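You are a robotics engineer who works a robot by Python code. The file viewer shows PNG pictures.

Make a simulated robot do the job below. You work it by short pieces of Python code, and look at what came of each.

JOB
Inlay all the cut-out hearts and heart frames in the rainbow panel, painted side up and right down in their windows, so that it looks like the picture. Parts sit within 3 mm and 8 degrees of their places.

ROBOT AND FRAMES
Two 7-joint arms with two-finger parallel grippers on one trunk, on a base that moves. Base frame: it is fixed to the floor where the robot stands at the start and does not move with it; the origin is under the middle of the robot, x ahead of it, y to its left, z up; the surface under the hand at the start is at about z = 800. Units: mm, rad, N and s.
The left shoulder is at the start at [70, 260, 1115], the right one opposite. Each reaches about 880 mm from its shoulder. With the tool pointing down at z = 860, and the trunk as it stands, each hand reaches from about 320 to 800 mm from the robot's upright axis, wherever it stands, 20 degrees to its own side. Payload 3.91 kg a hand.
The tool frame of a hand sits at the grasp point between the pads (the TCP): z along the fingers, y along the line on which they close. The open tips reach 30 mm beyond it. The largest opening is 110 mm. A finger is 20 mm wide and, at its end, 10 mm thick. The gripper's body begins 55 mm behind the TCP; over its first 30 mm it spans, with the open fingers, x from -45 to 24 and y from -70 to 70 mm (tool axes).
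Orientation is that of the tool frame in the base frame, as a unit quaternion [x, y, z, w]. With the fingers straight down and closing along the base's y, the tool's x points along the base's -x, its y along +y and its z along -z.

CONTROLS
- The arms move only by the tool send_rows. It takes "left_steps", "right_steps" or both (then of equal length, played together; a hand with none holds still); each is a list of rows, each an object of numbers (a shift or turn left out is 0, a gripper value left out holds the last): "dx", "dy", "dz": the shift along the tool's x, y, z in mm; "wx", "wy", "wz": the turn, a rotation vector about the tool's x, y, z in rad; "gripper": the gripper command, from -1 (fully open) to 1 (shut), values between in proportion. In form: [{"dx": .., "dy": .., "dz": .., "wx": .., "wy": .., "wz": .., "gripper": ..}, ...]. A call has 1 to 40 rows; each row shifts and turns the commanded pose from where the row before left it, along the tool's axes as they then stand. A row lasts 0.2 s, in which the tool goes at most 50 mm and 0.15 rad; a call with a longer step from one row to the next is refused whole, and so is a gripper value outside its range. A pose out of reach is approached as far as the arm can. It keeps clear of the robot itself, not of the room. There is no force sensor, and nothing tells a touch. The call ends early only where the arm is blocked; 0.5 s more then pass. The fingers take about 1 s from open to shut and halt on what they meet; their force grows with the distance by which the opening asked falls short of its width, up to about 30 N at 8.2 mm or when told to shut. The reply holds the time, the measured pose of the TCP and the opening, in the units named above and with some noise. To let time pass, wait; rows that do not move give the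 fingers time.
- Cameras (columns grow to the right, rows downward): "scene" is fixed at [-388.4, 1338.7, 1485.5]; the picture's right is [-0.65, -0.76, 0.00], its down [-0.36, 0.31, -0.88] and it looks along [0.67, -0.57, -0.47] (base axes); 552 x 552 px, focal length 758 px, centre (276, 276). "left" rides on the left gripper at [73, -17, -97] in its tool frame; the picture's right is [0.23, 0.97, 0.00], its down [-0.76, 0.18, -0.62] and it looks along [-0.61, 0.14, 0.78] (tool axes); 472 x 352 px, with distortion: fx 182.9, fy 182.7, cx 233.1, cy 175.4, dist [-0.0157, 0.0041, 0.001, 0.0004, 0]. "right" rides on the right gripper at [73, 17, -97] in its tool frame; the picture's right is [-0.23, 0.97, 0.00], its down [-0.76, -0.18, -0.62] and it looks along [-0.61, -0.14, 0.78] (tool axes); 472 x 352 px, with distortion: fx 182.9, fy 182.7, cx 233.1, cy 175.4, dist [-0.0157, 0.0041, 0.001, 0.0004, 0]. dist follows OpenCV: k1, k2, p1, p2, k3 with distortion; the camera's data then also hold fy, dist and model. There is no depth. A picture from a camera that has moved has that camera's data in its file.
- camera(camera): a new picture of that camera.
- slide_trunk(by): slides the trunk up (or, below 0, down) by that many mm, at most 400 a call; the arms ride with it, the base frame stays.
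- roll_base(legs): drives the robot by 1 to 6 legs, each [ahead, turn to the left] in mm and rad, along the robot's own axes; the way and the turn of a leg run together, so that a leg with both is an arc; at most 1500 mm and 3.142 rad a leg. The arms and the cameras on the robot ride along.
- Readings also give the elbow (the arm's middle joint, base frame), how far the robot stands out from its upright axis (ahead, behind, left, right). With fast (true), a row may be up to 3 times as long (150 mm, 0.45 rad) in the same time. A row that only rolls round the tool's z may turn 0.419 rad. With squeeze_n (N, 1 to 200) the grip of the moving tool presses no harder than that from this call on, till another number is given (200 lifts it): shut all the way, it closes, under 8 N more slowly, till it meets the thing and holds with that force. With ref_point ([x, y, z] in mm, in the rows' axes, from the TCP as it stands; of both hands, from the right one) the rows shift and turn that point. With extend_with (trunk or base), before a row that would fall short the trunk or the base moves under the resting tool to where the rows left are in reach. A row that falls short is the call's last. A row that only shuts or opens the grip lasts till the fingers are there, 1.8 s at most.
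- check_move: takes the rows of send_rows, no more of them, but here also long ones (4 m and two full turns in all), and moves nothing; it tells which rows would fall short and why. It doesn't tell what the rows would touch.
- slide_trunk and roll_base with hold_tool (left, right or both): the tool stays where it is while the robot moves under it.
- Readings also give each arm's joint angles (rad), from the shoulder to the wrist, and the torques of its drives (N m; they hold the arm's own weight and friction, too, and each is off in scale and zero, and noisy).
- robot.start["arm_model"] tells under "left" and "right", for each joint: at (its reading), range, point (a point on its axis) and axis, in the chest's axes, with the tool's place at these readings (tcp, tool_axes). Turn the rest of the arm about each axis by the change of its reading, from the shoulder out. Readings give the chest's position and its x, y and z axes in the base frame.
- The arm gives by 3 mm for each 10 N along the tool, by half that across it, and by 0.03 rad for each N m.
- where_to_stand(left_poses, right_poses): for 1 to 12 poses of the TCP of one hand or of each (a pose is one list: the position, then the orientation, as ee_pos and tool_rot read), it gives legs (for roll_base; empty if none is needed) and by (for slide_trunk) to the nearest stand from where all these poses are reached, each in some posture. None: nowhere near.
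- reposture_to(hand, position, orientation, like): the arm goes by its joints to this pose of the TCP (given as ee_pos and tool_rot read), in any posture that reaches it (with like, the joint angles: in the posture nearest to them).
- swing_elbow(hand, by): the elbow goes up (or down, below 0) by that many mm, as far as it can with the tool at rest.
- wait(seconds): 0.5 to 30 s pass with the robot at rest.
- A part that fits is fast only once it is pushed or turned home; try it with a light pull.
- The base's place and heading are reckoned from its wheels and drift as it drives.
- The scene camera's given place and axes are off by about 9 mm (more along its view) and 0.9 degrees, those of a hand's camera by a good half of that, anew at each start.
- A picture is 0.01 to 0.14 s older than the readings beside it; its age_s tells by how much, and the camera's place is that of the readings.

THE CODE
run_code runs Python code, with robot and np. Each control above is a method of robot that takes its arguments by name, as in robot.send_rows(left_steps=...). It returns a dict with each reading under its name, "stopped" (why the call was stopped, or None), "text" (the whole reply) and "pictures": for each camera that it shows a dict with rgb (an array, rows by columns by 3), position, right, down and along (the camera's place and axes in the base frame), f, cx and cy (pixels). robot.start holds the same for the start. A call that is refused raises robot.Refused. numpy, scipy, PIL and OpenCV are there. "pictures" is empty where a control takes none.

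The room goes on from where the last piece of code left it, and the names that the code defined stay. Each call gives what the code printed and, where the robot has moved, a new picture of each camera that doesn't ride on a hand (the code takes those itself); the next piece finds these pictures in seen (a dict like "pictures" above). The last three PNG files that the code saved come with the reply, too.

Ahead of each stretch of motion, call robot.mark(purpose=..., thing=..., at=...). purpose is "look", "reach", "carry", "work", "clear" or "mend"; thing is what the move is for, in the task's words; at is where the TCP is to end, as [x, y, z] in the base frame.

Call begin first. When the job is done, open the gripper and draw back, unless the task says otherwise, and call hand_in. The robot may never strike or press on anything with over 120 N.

Request:
begin()

```text
The code runs in /workdir/runs/start0.
time: 0.0
left_ee_pos: [408.0, 438.0, 1103.0]
left_tool_rot: [0.0, 1.0, 0.001, 0.0]
left_opening: 109.8
left_joint angles: [-0.234, 2.403, 0.384, 1.974, -1.222, 0.74, 2.377]
left_joint torques: [11.19, 9.91, 5.46, -4.04, -0.01, 0.06, 0.03]
left_elbow: [163.7, 504.5, 1389.5]
right_ee_pos: [450.9, 77.6, 1151.7]
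right_tool_rot: [0.0, 1.0, 0.0, -0.001]
right_opening: 110.1
right_joint angles: [2.573, -0.255, -2.077, 1.354, -0.956, 1.101, -3.0]
right_joint torques: [16.5, 10.49, 2.81, -6.63, -0.06, 0.1, 0.05]
right_elbow: [273.6, -139.0, 1410.9]
trunk travel left (down, up): [-625.0, 315.0]
robot x, y, heading: [-1.6, -0.8, 0.002]
stands out: [496.0, 284.0, 590.0, 329.0]
chest position: [-0.3, 0.8, 1114.3]
chest axes: [[1.0, 0.0, -0.0001], [0.0, 1.0, -0.0002], [0.0001, 0.0002, 1.0]]
at 0 s; pictures: scene
```

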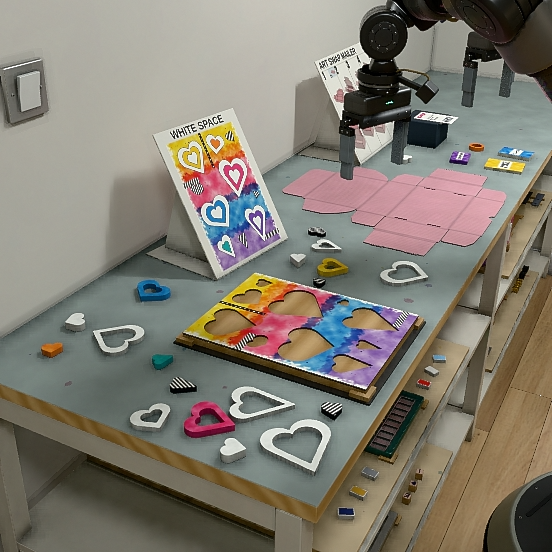

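```python
from PIL import Image
import cv2
print(robot.start.keys())
print(robot.start['arm_model'])
pics={}
for c in ['scene','left','right']:
    r=robot.camera(camera=c)
    p=r['pictures'][c]; pics[c]=p
    print(c,{k:v for k,v in p.items() if k!='rgb'})
    Image.fromarray(p['rgb']).resize((p['rgb'].shape[1]*3,p['rgb'].shape[0]*3),Image.LANCZOS).save(f'{c}0.png')
print(r['text'])
```

```text
dict_keys(['stopped', 'text', 'time', 'left_ee_pos', 'left_tool_rot', 'left_opening', 'left_joint angles', 'left_joint torques', 'left_elbow', 'right_ee_pos', 'right_tool_rot', 'right_opening', 'right_joint angles', 'right_joint torques', 'right_elbow', 'trunk travel left (down, up)', 'robot x, y, heading', 'stands out', 'chest position', 'chest axes', 'pictures', 'arm_model'])
{'left': {'at': [-0.23318, 2.40262, 0.38432, 1.97344, -1.22138, 0.73967, 2.37801], 'range': [[-1.15192, 2.96706], [-0.40143, 2.56563], [-2.56563, 2.56563], [0.03491, 2.51327], [-1.46608, 1.46608], [-2.00713, 2.00713], [-3.00197, 3.00197]], 'point': [[69.9, 187.5, 0.1], [69.9, 259.9, 0.1], [89.2, 336.3, 81.8], [164.2, 506.1, 273.3], [370.3, 401.5, 235.6], [408.0, 437.6, 178.3], [408.0, 437.6, 123.3]], 'axis': [[0.0, -1.0, -0.0002], [0.973, 0.0001, -0.2309], [-0.1707, -0.6733, -0.7194], [0.2207, 0.6854, -0.6939], [-0.5334, -0.5108, -0.6742], [-0.6917, 0.7222, 0.0001], [-0.0001, -0.0003, 1.0]], 'slides': [False, False, False, False, False, False, False], 'tcp': [408.0, 437.7, -11.7], 'tool_axes': [[-1.0, -0.0002, -0.0001], [-0.0002, 1.0, 0.0003], [0.0001, 0.0003, -1.0]]}, 'right': {'at': [2.57192, -0.25429, -2.07624, 1.35455, -0.95627, 1.10148, -3.00074], 'range': [[-1.15192, 2.96706], [-0.40143, 2.56563], [-2.56563, 2.56563], [0.03491, 2.51327], [-1.46608, 1.46608], [-2.00713, 2.00713], [-3.00197, 3.00197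]], 'point': [[69.9, -188.1, 0.0], [69.9, -260.4, 0.0], [129.1, -231.9, 92.5], [276.3, -139.0, 294.6], [381.7, 67.5, 261.7], [450.1, 77.2, 226.6], [450.1, 77.1, 171.6]], 'axis': [[0.0, -1.0, -0.0002], [0.8421, 0.0001, -0.5393], [0.5219, 0.2514, 0.8151], [-0.8026, 0.4685, 0.3694], [0.4478, 0.0639, 0.8919], [-0.1406, 0.9901, -0.0003], [0.0, -0.0003, -1.0]], 'slides': [False, False, False, False, False, False, False], 'tcp': [450.1, 77.1, 36.6], 'tool_axes': [[-1.0, -0.0001, 0.0], [-0.0001, 1.0, -0.0003], [0.0, -0.0003, -1.0]]}}
scene {'position': array([-388.4, 1338.7, 1485.5]), 'right': array([-0.6493, -0.7605,  0.    ]), 'down': array([-0.3578,  0.3055, -0.8824]), 'along': array([ 0.6711, -0.573 , -0.4705]), 'f': 758.3, 'cx': 276.0, 'cy': 276.0, 'age_s': 0.112}
left {'position': array([ 334.9,  419.1, 1199.7]), 'right': array([-0.2264,  0.974 ,  0.002 ]), 'down': array([0.7617, 0.1758, 0.6237]), 'along': array([ 0.6071,  0.1428, -0.7817]), 'f': 182.9, 'cx': 233.1, 'cy': 175.4, 'fy': 182.7, 'dist': array([-0.0157,  0.0041,  0.001 ,  0.0004,  0.    ]), 'model': 'radial', 'age_s': 0.082}
right {'position': array([ 377.9,   95.2, 1248.8]), 'right': array([ 0.2259,  0.9742, -0.0012]), 'down': array([ 0.7622, -0.176 ,  0.623 ]), 'along': array([ 0.6067, -0.1416, -0.7822]), 'f': 182.9, 'cx': 233.1, 'cy': 175.4, 'fy': 182.7, 'dist': array([-0.0157,  0.0041,  0.001 ,  0.0004,  0.    ]), 'model': 'radial', 'age_s': 0.096}
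taken
at 0 s; pictures: scene0.png, left0.png, right0.png
```

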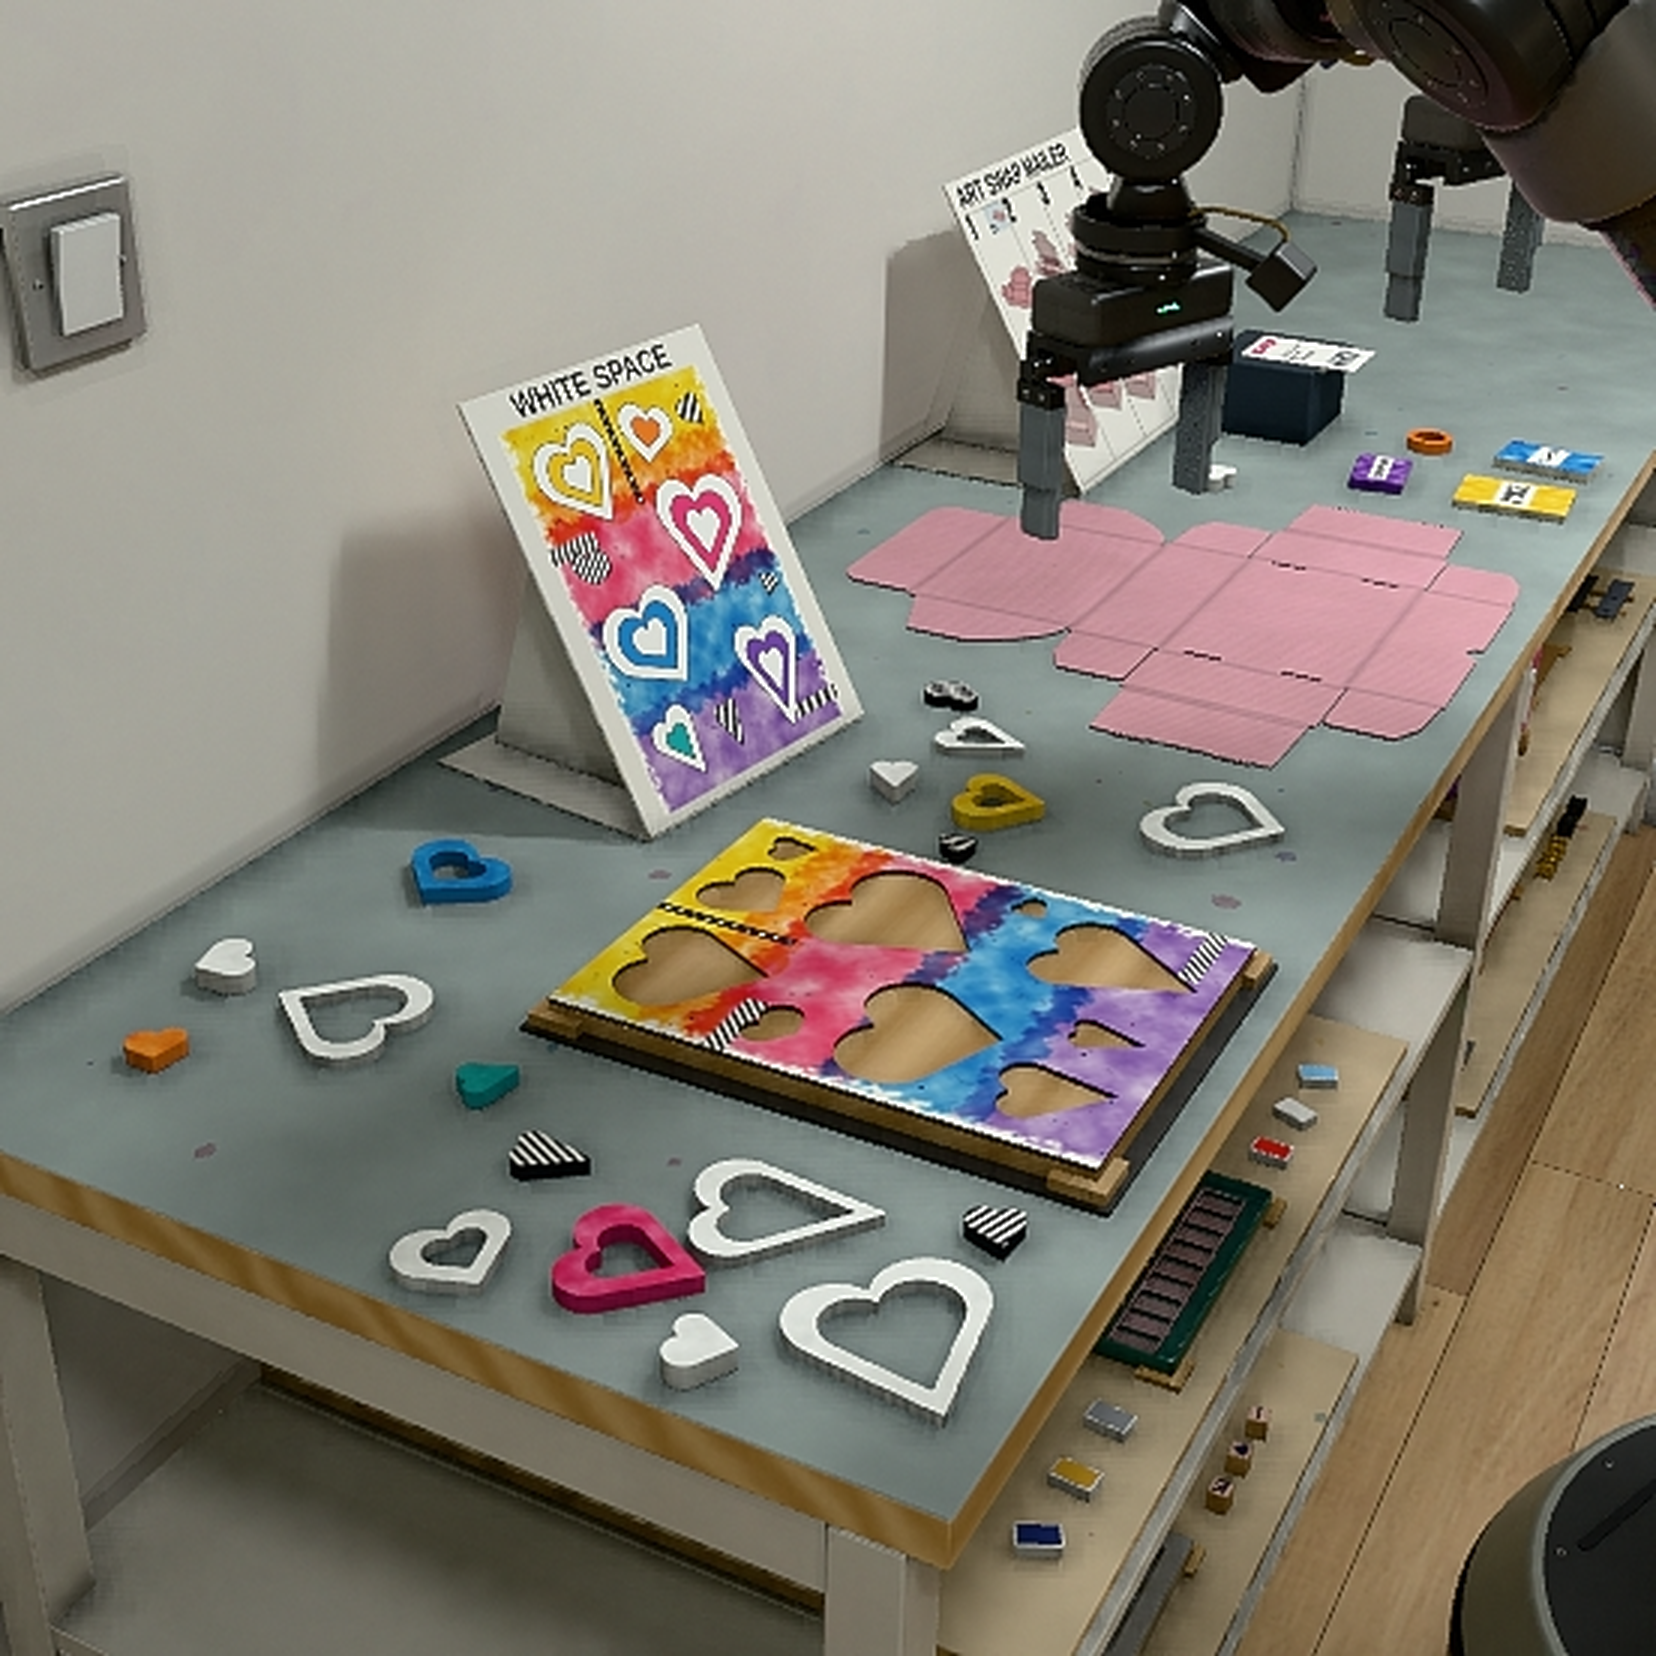

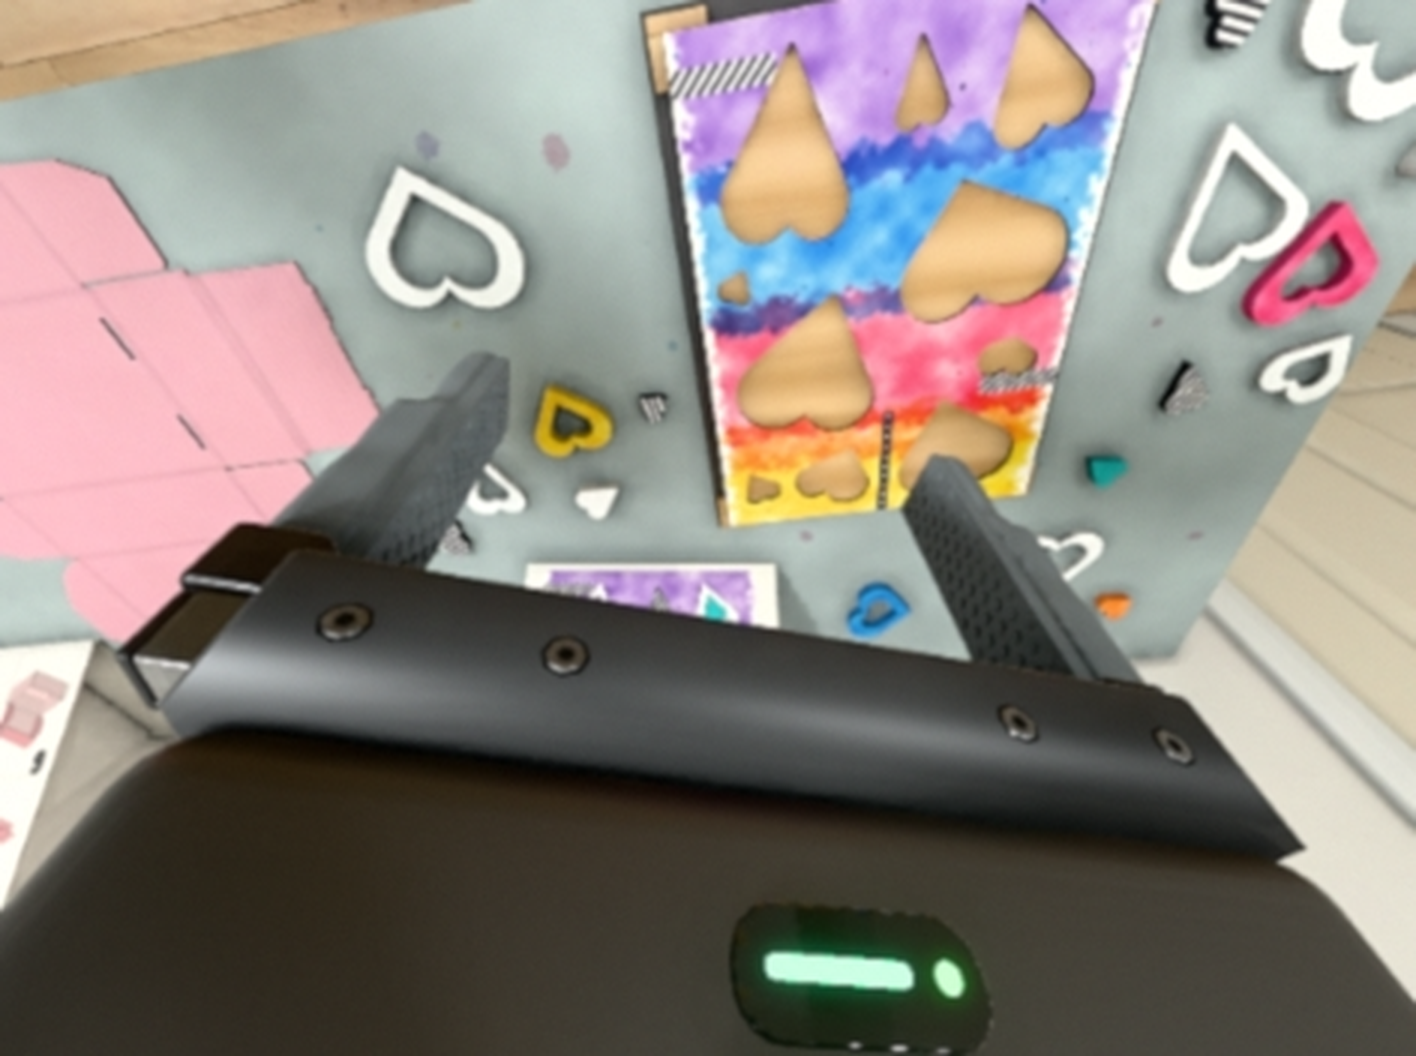

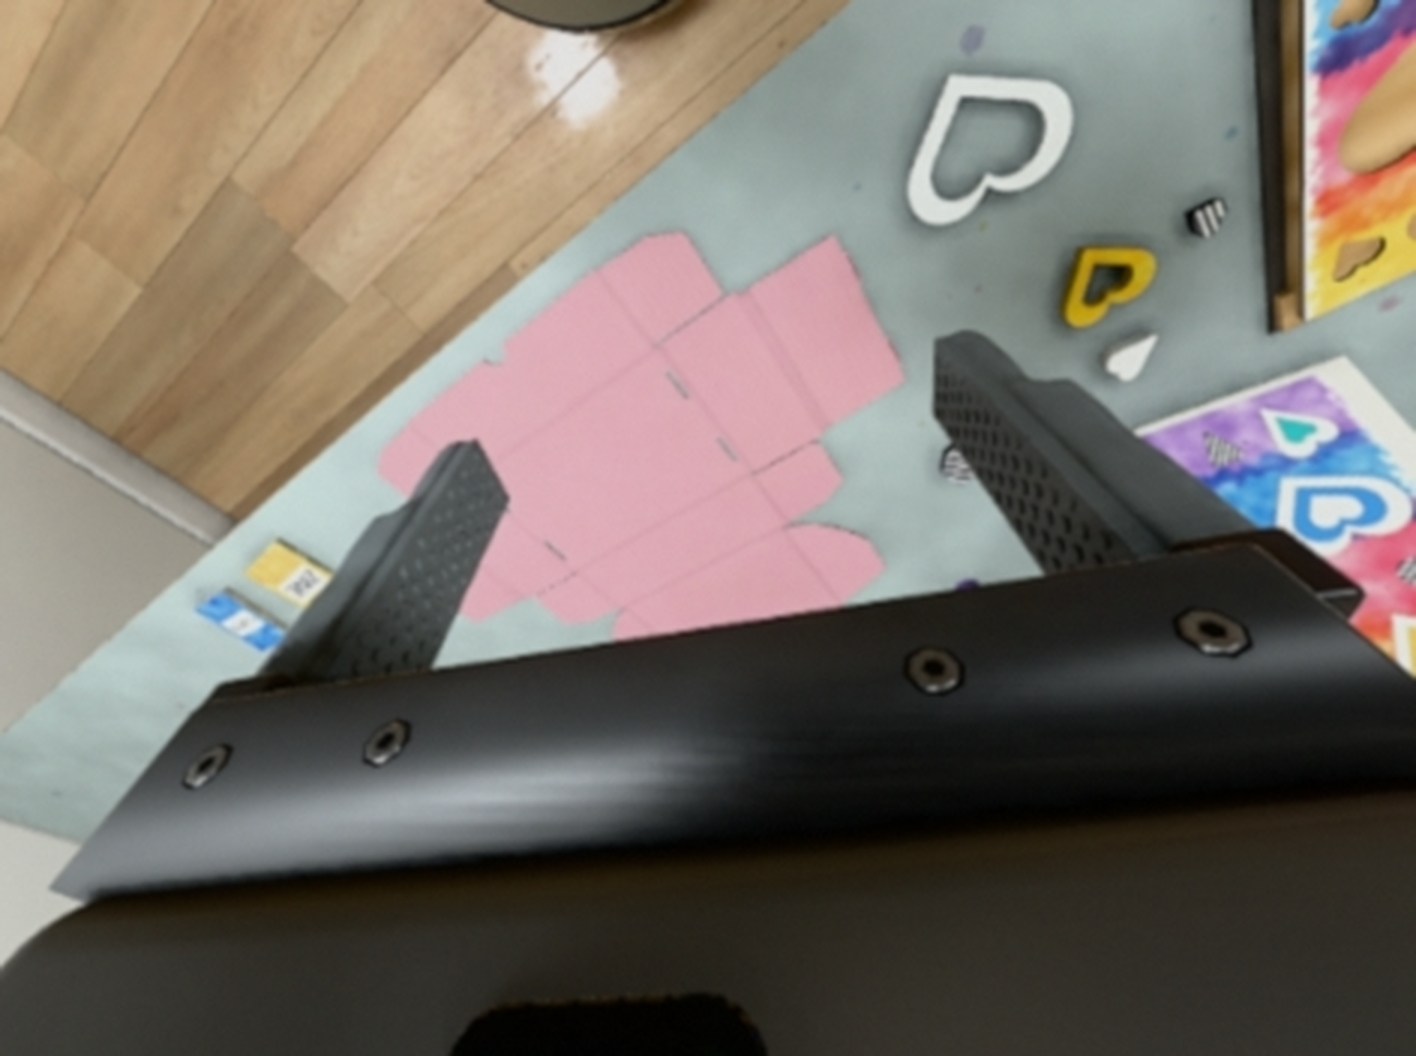

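```python
from scipy.spatial.transform import Rotation as Rot
def grab(c,n=4):
    ims=[]
    for i in range(n):
        r=robot.camera(camera=c); p=r['pictures'][c]; ims.append(p['rgb'].astype(float))
    p=dict(p); p['rgb']=np.clip(np.mean(ims,0),0,255).astype(np.uint8); p['rgbf']=np.mean(ims,0); p['name']=c
    return p
def camR(p):
    R=np.array([p['right'],p['down'],p['along']],float)
    U,S,V=np.linalg.svd(R); return U@V
def proj(p,P):
    P=np.asarray(P,float); q=(P-p['position'])@camR(p).T
    x=q[...,0]/q[...,2]; y=q[...,1]/q[...,2]
    if 'dist' in p:
        k1,k2,p1,p2,k3=p['dist']; r2=x*x+y*y; d=1+k1*r2+k2*r2*r2+k3*r2**3
        x,y=x*d+2*p1*x*y+p2*(r2+2*x*x), y*d+p1*(r2+2*y*y)+2*p2*x*y
    u=p['f']*x+p['cx']; v=p.get('fy',p['f'])*y+p['cy']
    u=np.where(q[...,2]>0,u,-1e4)
    return np.stack([u,v],-1)
def ray(p,uv):
    uv=np.asarray(uv,float)
    x=(uv[...,0]-p['cx'])/p['f']; y=(uv[...,1]-p['cy'])/p.get('fy',p['f'])
    if 'dist' in p:
        k1,k2,p1,p2,k3=p['dist']; x0,y0=x.copy(),y.copy()
        for i in range(10):
            r2=x*x+y*y; d=1+k1*r2+k2*r2*r2+k3*r2**3
            x,y=(x0-(2*p1*x*y+p2*(r2+2*x*x)))/d,(y0-(p1*(r2+2*y*y)+2*p2*x*y))/d
    return np.stack([x,y,np.ones_like(x)],-1)@camR(p)
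def back(p,uv,z):
    d=ray(p,uv); t=(z-p['position'][2])/d[...,2]
    return p['position']+d*t[...,None]
def ortho(p,z,x0,x1,y0,y1,s=2,grid=50,interp=cv2.INTER_CUBIC):
    # picture: up = +x, left = +y
    xs=x1-(np.arange(int((x1-x0)*s))+.5)/s; ys=y1-(np.arange(int((y1-y0)*s))+.5)/s
    X,Y=np.meshgrid(xs,ys,indexing='ij')
    uv=proj(p,np.stack([X,Y,np.full_like(X,z)],-1)).astype(np.float32)
    im=cv2.remap(p['rgb'],uv[...,0],uv[...,1],interp)
    if grid:
        for x in range(int(np.ceil(x0/grid)*grid),int(x1),grid):
            r=int((x1-x)*s); cv2.line(im,(0,r),(8,r),(255,0,0),1); cv2.putText(im,str(x),(10,r+4),0,0.45,(255,0,0),1)
            for y in range(int(np.ceil(y0/grid)*grid),int(y1),grid):
                cv2.drawMarker(im,(int((y1-y)*s),r),(255,0,0),cv2.MARKER_CROSS,5,1)
        for y in range(int(np.ceil(y0/grid)*grid),int(y1),grid):
            c=int((y1-y)*s); cv2.line(im,(c,0),(c,8),(255,0,0),1); cv2.putText(im,str(y),(c-12,22),0,0.45,(255,0,0),1)
    return im
def save(im,n): Image.fromarray(im).save(n)
S0=grab('scene',8); L0=grab('left',8); R0=grab('right',8)
save(ortho(S0,808,250,900,0,1050,1.6),'os.png')
save(ortho(L0,808,250,900,0,1050,1.6),'ol.png')
src=np.float32([[457,401],[698,322],[862,715],[648,838]])/3-1/3
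dst=np.float32([[0,0],[800,0],[800,1200],[0,1200]])
H=cv2.getPerspectiveTransform(src,dst)
save(cv2.warpPerspective(S0['rgb'],H,(800,1200),flags=cv2.INTER_CUBIC),'card.png')
```

```text
at 0 s; pictures: os.png, ol.png, card.png
```

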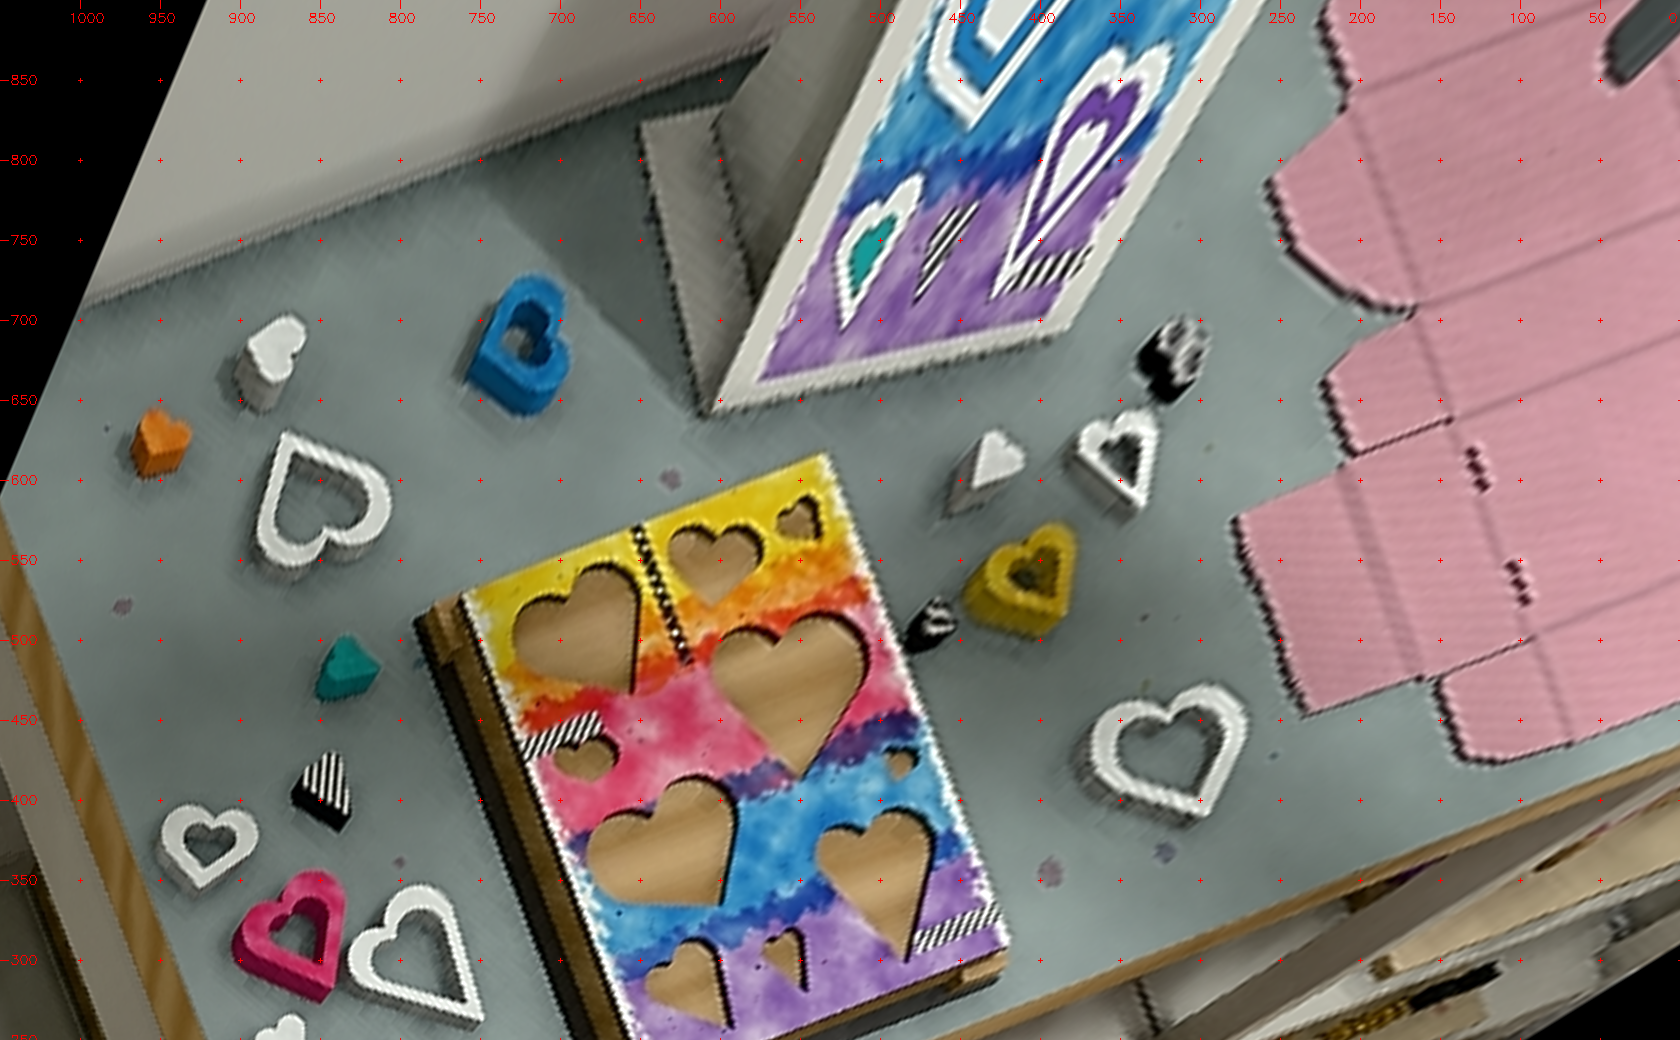

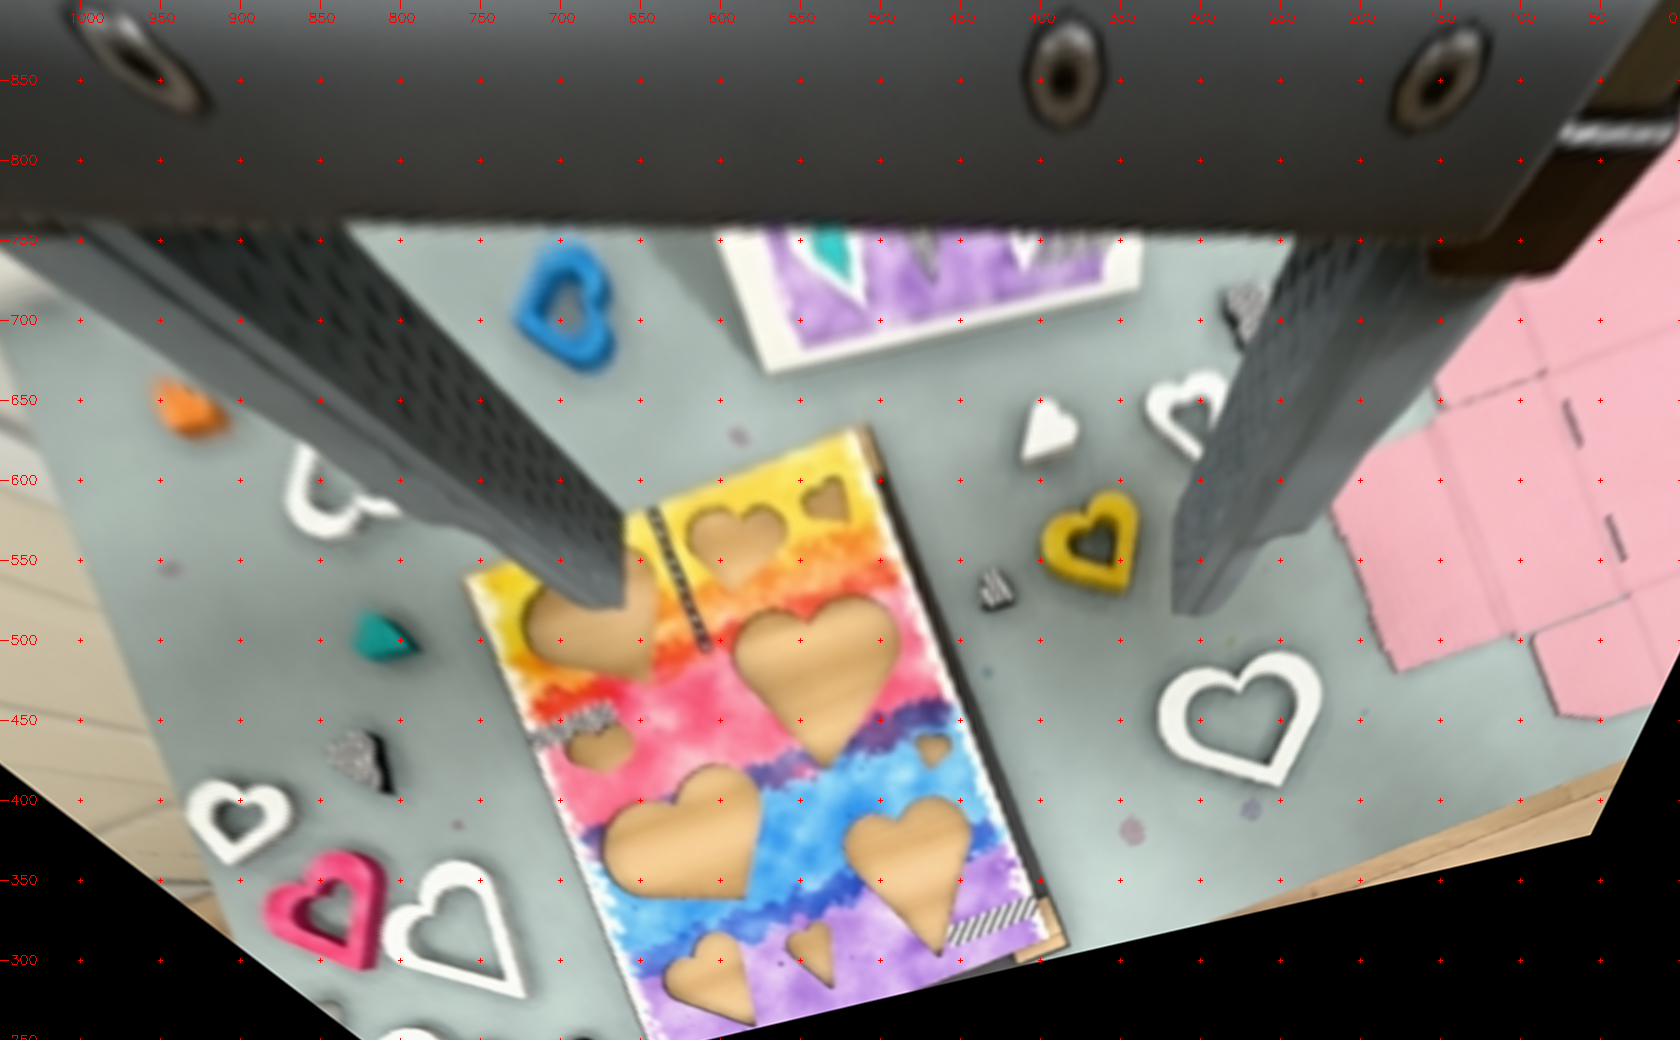

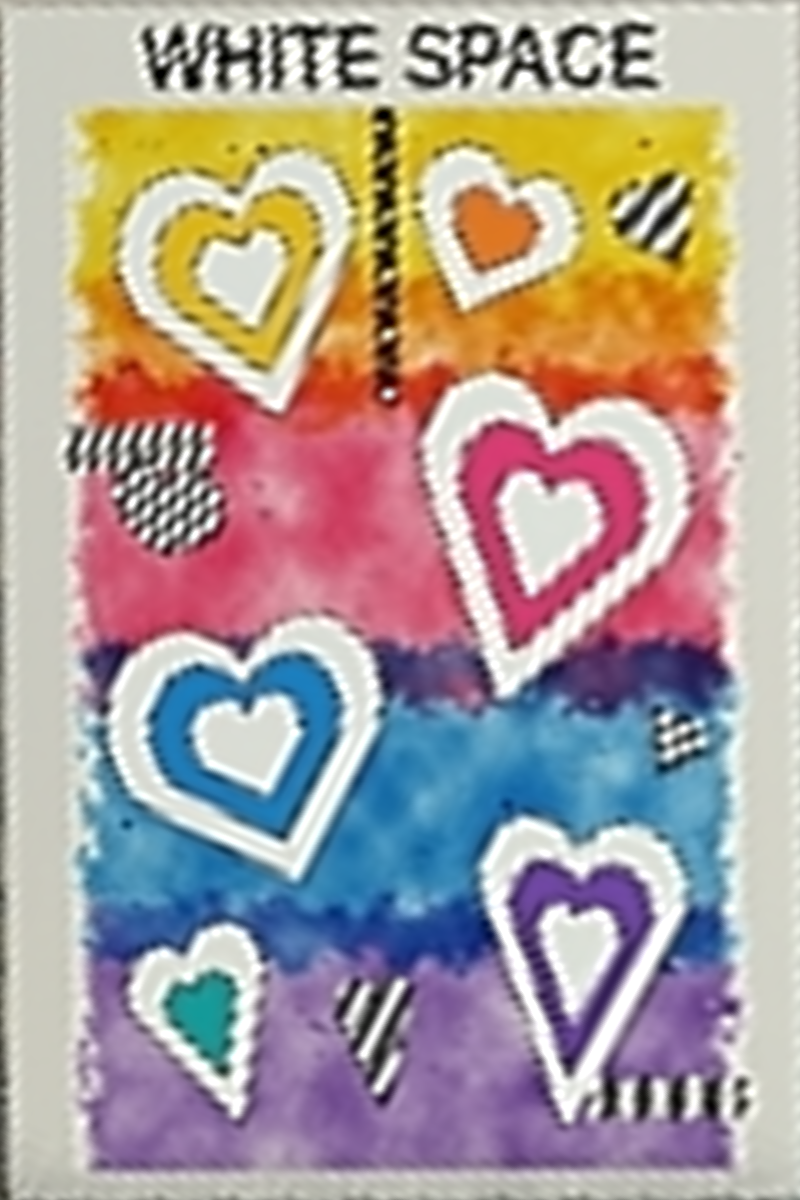

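```python
def tri(obs):
    A=np.zeros((3,3)); b=np.zeros(3); ds=[]
    for p,uv in obs:
        d=ray(p,np.array(uv,float)); d/=np.linalg.norm(d); M=np.eye(3)-np.outer(d,d); A+=M; b+=M@p['position']; ds.append((M,p['position']))
    X=np.linalg.solve(A,b); return X,[round(float(np.linalg.norm(M@(X-c))),1) for M,c in ds]
f3=lambda u,v:((u+.5)/3-.5,(v+.5)/3-.5)
np.set_printoptions(precision=2,suppress=True,linewidth=160)
print(tri([(S0,f3(1226,901)),(L0,f3(556,151))]))
print(tri([(S0,f3(1286,856)),(L0,f3(427,144)),(R0,f3(972,39))]))
print(tri([(S0,f3(659,874)),(L0,f3(806,536)),(R0,f3(1390,302))]))
print(tri([(L0,f3(806,536)),(R0,f3(1390,302))]))
print(tri([(S0,f3(205,1151)),(L0,f3(1195,536))]))
print(tri([(S0,f3(674,1162)),(L0,f3(1158,322))]))
print('mailer',tri([(S0,f3(1270,766)),(L0,f3(298,263)),(R0,f3(835,236))]))
print('panel',tri([(S0,f3(767,818)),(L0,f3(733,526)),(R0,f3(1307,318))]))
print('panel',tri([(S0,f3(548,997)),(L0,f3(1027,494))]))
print('panel',tri([(S0,f3(1257,945)),(L0,f3(664,32))]))
print('purple',back(R0,f3(965,585),800))
print('white?',back(S0,f3(1220,475),800))
for uv in [(952,1518),(0,1150),(1650,452),(0,1010),(1290,212)]: print(back(S0,f3(*uv),790))
def crop(p,u0,v0,u1,v1,s=8):
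    return cv2.resize(p['rgb'][v0:v1,u0:u1],None,fx=s,fy=s,interpolation=cv2.INTER_CUBIC)
save(crop(S0,270,90,552,300,6),'c1.png')
save(crop(S0,20,260,380,490,5),'c2.png')
save(crop(R0,280,0,472,220,6),'c3.png')
```

```text
(array([388.49, 339.39, 772.85]), [6.0, 6.0])
(array([395.45, 268.45, 781.82]), [10.2, 10.0, 7.2])
(array([634.85, 603.88, 789.  ]), [4.7, 9.8, 7.7])
(array([618.79, 583.92, 815.8 ]), [2.2, 2.2])
(array([550.55, 963.15, 789.99]), [3.8, 3.8])
(array([385.97, 783.13, 786.18]), [1.0, 1.0])
mailer (array([489.01, 174.11, 780.91]), [9.0, 9.7, 4.6])
panel (array([623.42, 525.92, 807.99]), [5.5, 9.5, 6.9])
panel (array([535.65, 759.34, 806.5 ]), [3.3, 3.3])
panel (array([317.04, 397.9 , 796.4 ]), [5.8, 5.8])
purple [876.36 289.9  800.  ]
white? [ 877.29 -206.94  800.  ]
[109. 847. 790.]
[ 613.61 1043.29  790.  ]
[ 675.58 -587.6   790.  ]
[742.57 989.43 790.  ]
[ 1526.82 -1098.25   790.  ]
at 0 s; pictures: c1.png, c2.png, c3.png
```

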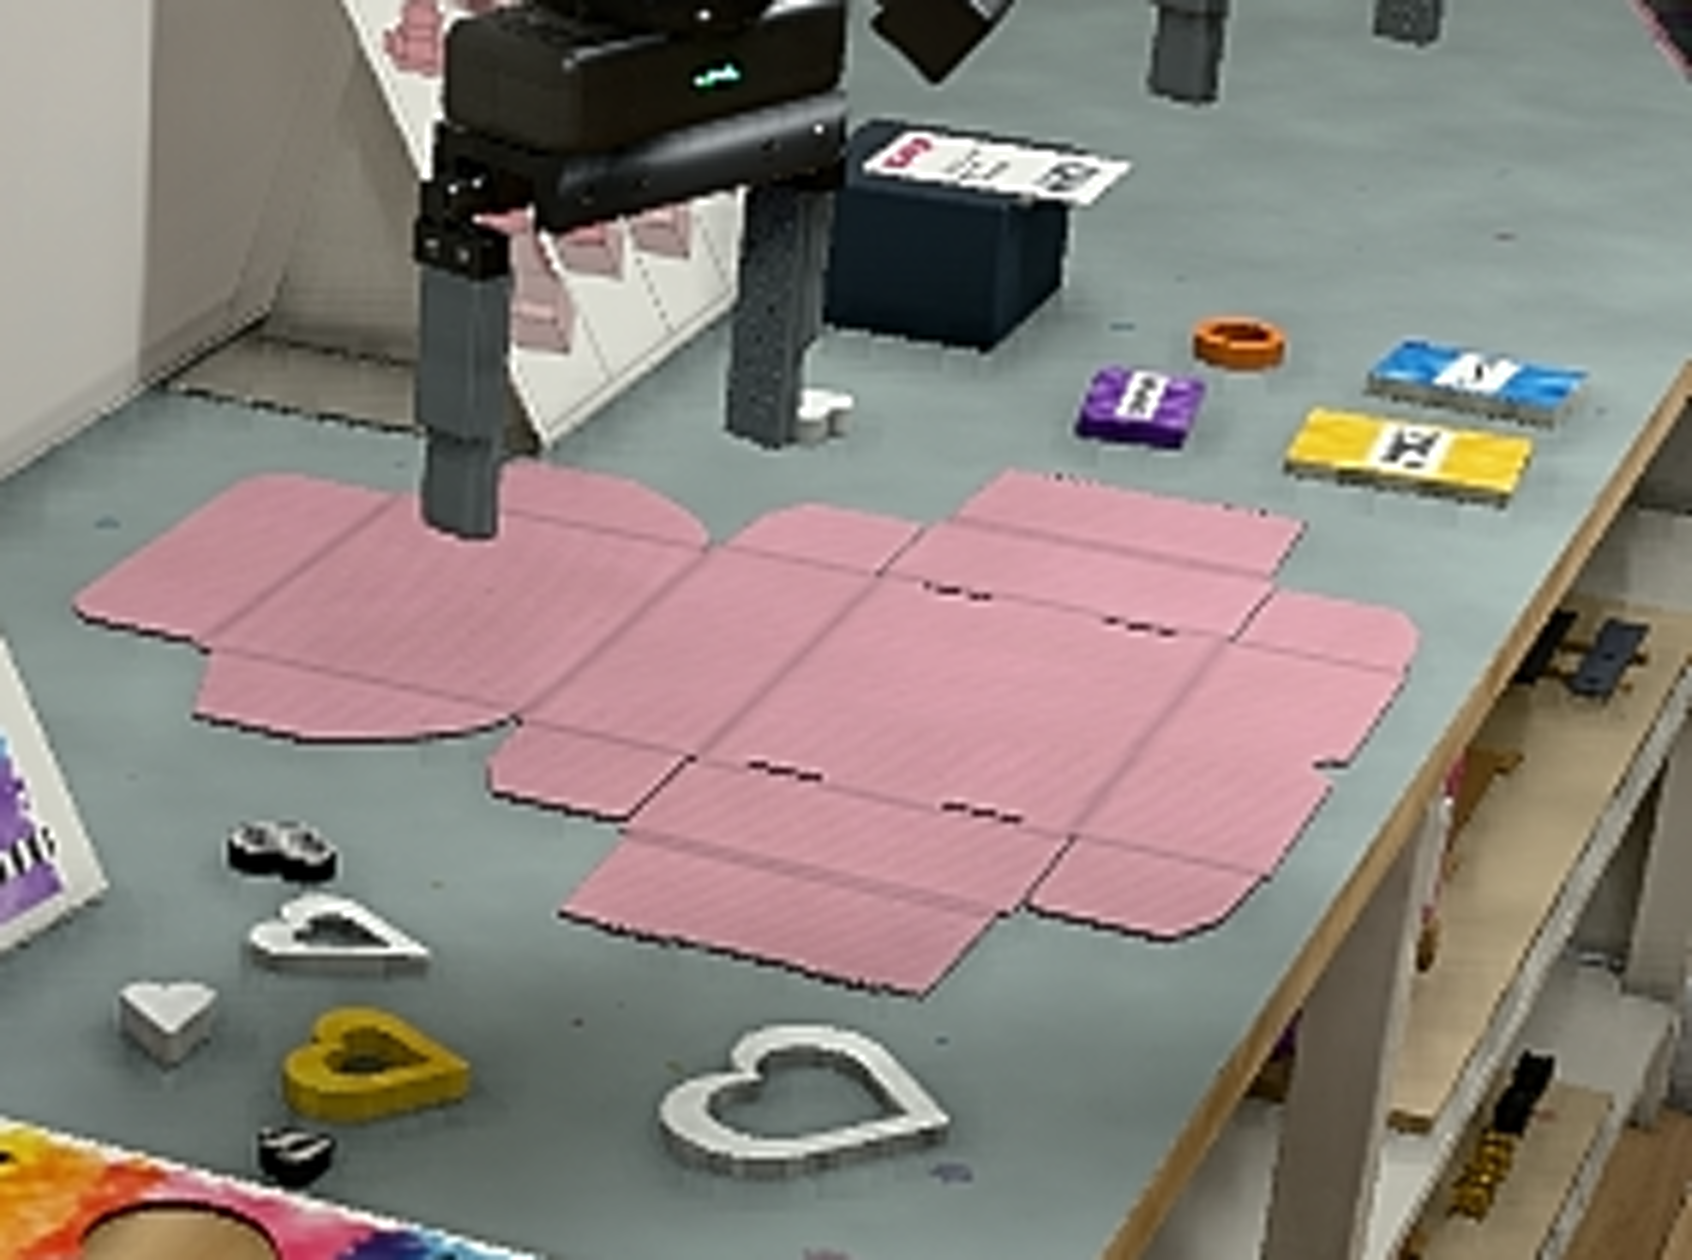

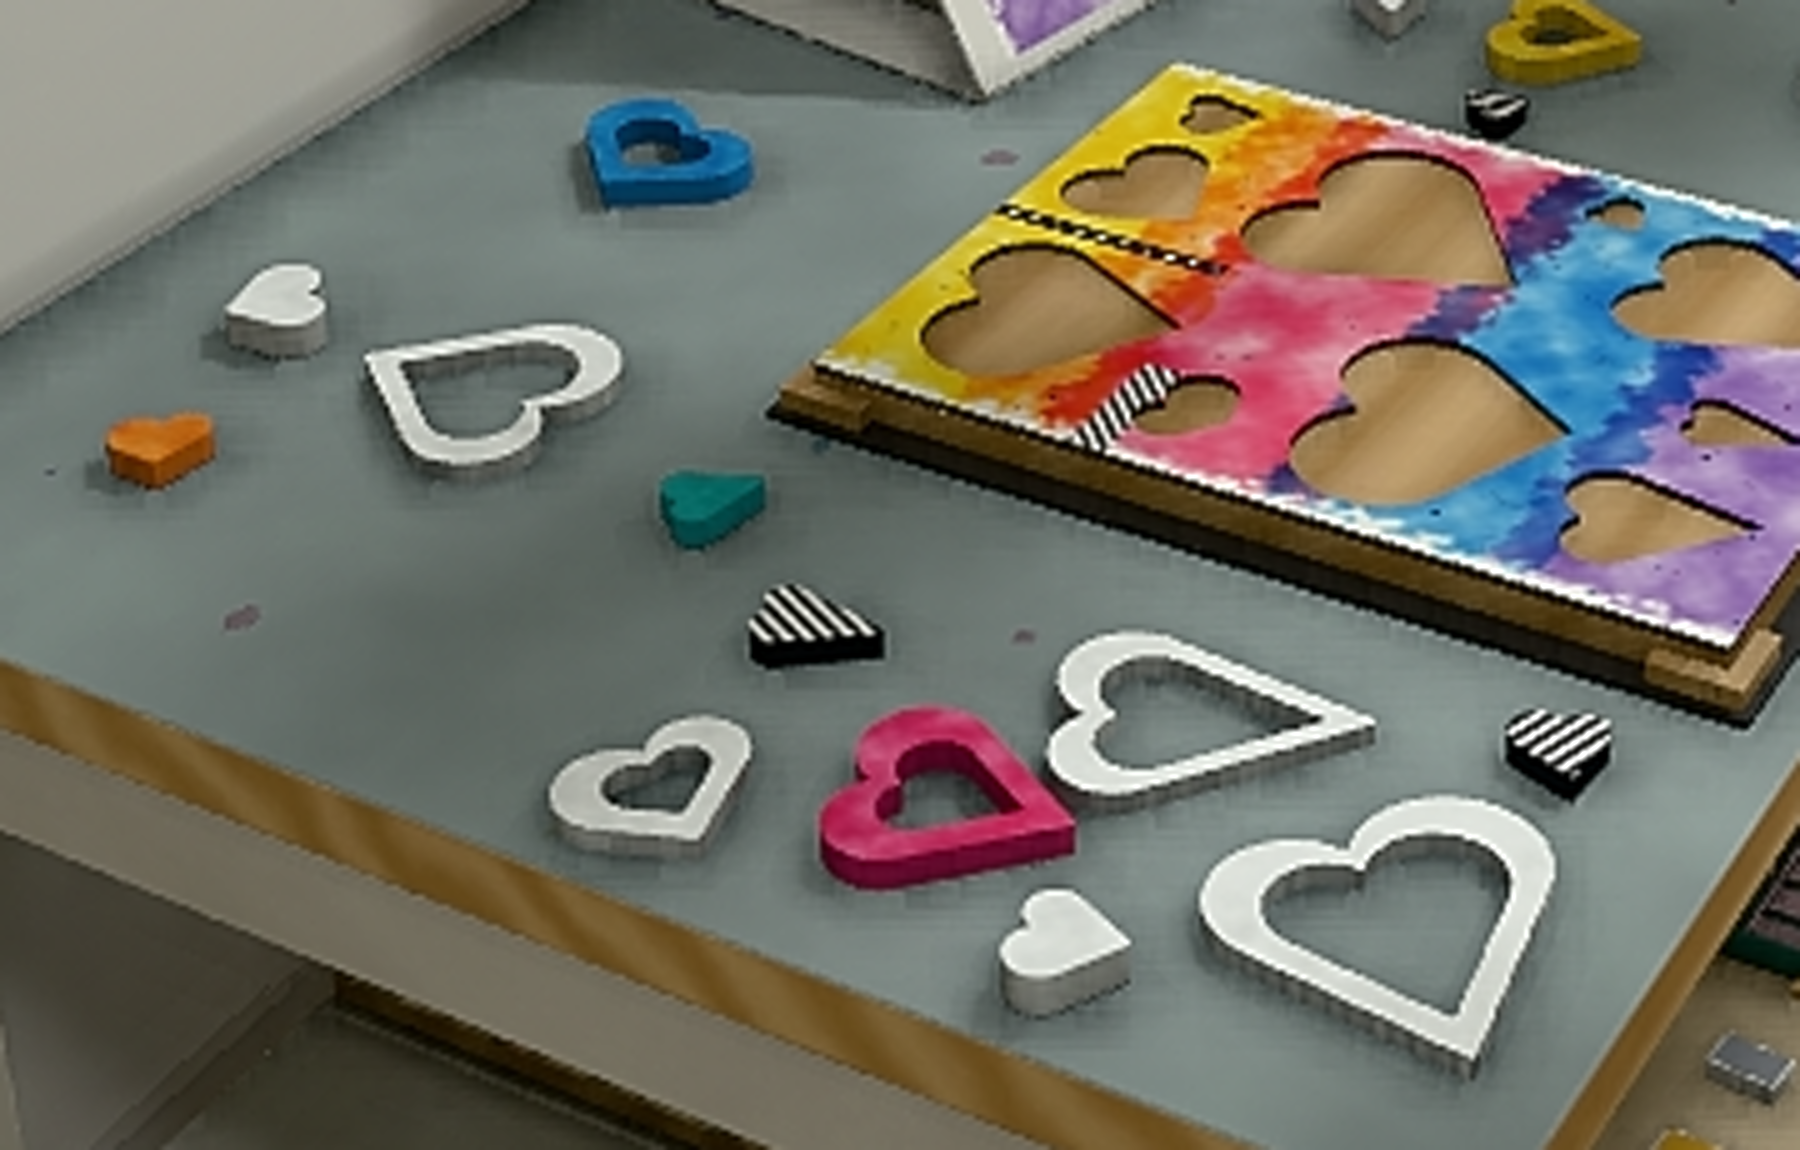

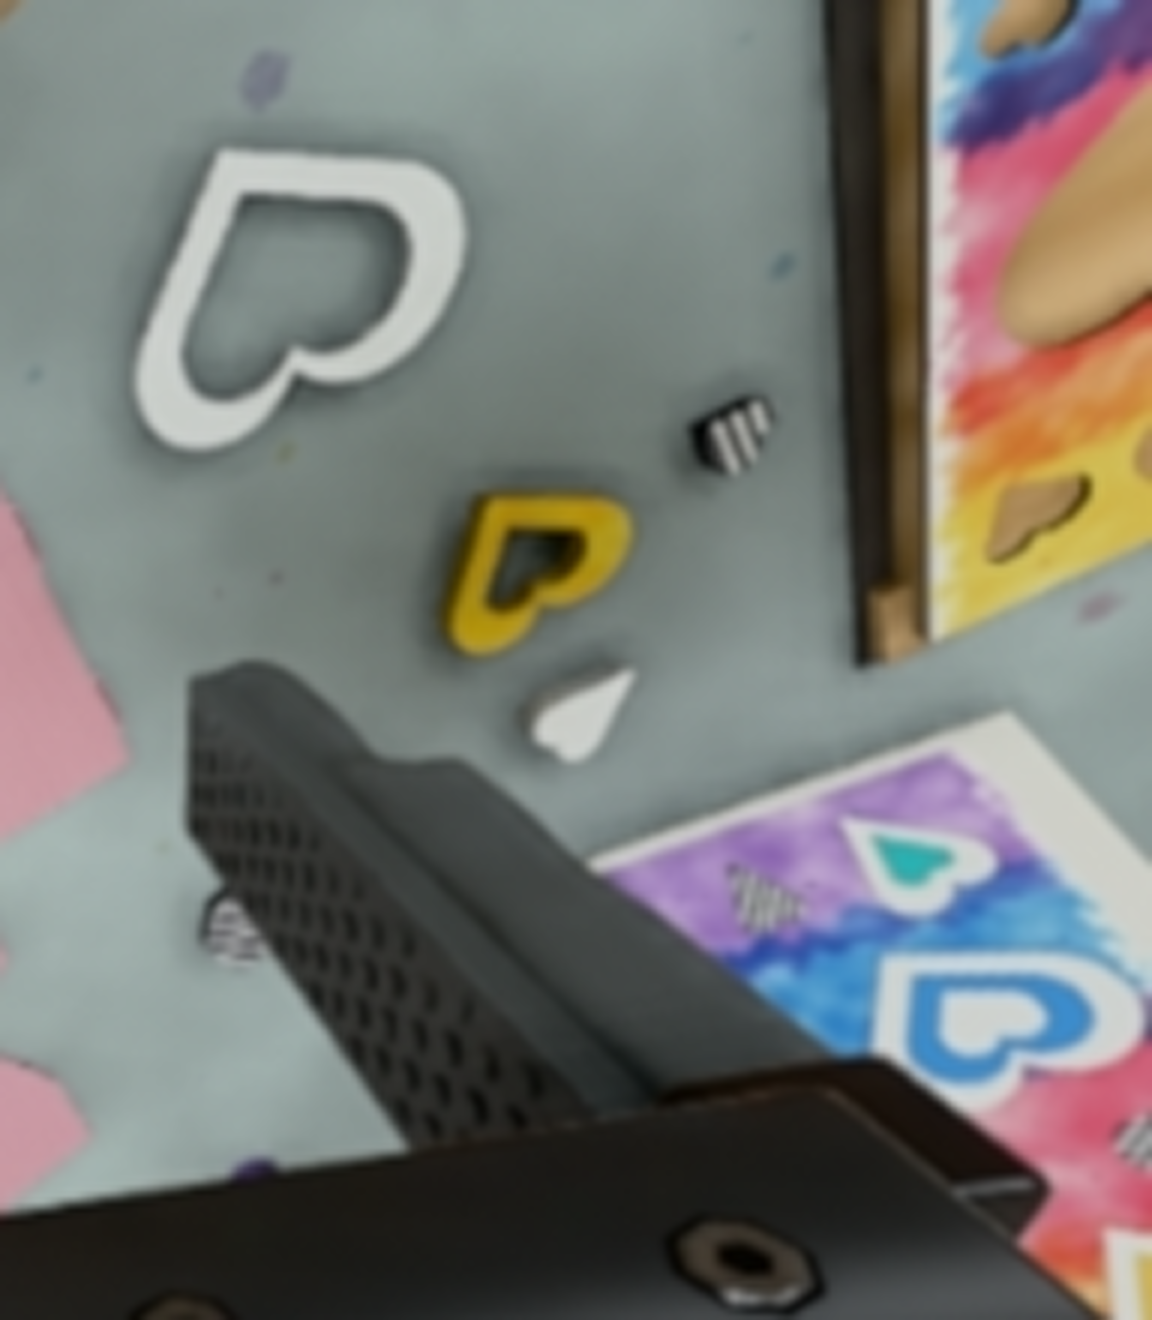

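```python
from scipy.optimize import least_squares
def adj(p,d):
    q=dict(p); R=Rot.from_rotvec(d[3:6]).as_matrix()
    q['position']=p['position']+d[:3]
    for k in ['right','down','along']: q[k]=R@p[k]
    return q
cams={'S':S0,'L':L0,'R':R0}
tab=[dict(S=(1226,901),L=(556,151)),dict(S=(1286,856),L=(427,144),R=(972,39)),dict(S=(659,874),L=(806,536),R=(1390,302)),
 dict(S=(205,1151),L=(1195,536)),dict(S=(674,1162),L=(1158,322)),dict(S=(1270,766),L=(298,263),R=(835,236)),
 dict(L=(673,345),R=(1231,132)),dict(L=(319,229),R=(857,187)),dict(L=(456,324),R=(982,226),S=(1146,801)),dict(S=(1090,727),R=(904,381)),
 dict(S=(1202,656),L=(190,432),R=(727,449)),dict(S=(1301,675),L=(117,338),R=(678,385)),dict(S=(1380,581),R=(555,550))]
pan=[dict(S=(767,818),L=(733,526),R=(1307,318)),dict(S=(548,997),L=(1027,494)),dict(S=(1257,945),L=(664,32)),
 dict(S=(969,952),L=(836,295)),dict(S=(1193,990),L=(792,42)),dict(S=(1146,1046),L=(923,33)),dict(S=(1117,1096),L=(1031,3)),dict(S=(1001,1041),L=(964,181))]
def res0(x):
    cs={k:adj(cams[k],x[6*i:6*i+6]) for i,k in enumerate('SLR')}
    r=[x[0:3]/9,x[3:6]/0.016,x[6:9]/4,x[9:12]/0.008,x[12:15]/4,x[15:18]/0.008]
    for j,o in enumerate(tab+pan):
        P=np.r_[x[20+2*j:22+2*j],x[18] if j<len(tab) else x[19]]
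        for k,uv in o.items(): r.append((proj(cs[k],P)-f3(*uv))/0.6)
    return np.concatenate(r)
x=np.zeros(20+2*len(tab+pan)); x[18]=795;x[19]=810
for j,o in enumerate(tab+pan):
    k=list(o)[-1]; x[20+2*j:22+2*j]=back(cams[k],f3(*o[k]),800)[:2]
s=least_squares(res0,x,loss='soft_l1'); x=s.x
print(x[:18].reshape(3,6)*[1,1,1,57.3,57.3,57.3],x[18:20],np.sqrt(np.mean(s.fun**2)))
Sa,La,Ra=[adj(cams[k],x[6*i:6*i+6]) for i,k in enumerate('SLR')]
zt=x[18]
E=[back(Sa,f3(*uv),zt) for uv in [(952,1518),(1300,985),(1650,452)]]+[back(La,f3(*uv),zt) for uv in [(0,100),(465,0)]]+[back(Ra,f3(*uv),zt) for uv in [(850,0),(0,737)]]
E=np.array(E);print(E)
c=np.polyfit(E[:,1],E[:,0],1);print(c,np.degrees(np.arctan(-c[0])),c[1]*np.cos(np.arctan(c[0])))
save(ortho(Sa,zt+16,100,800,200,1050,2),'os.png')
save(ortho(Ra,zt,200,1000,-400,600,1.6),'or.png')
```

```text
[[-0.68 -0.96 15.68 -0.68  0.38 -0.23]
 [-1.79 -0.96  0.84 -0.28  0.18  0.26]
 [ 1.97  1.17 -2.92 -0.18  0.04 -0.65]] [800.47 820.23] 3.424437569230489
[[  107.35   830.17   800.47]
 [  284.9    381.38   800.47]
 [  695.51  -661.24   800.47]
 [  426.42    20.47   800.47]
 [  321.29   285.59   800.47]
 [  356.7    191.01   800.47]
 [  871.93 -1135.93   800.47]]
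[ -0.39 432.79] 21.308904835788212 403.2050189840511
at 0 s; pictures: os.png, or.png
```

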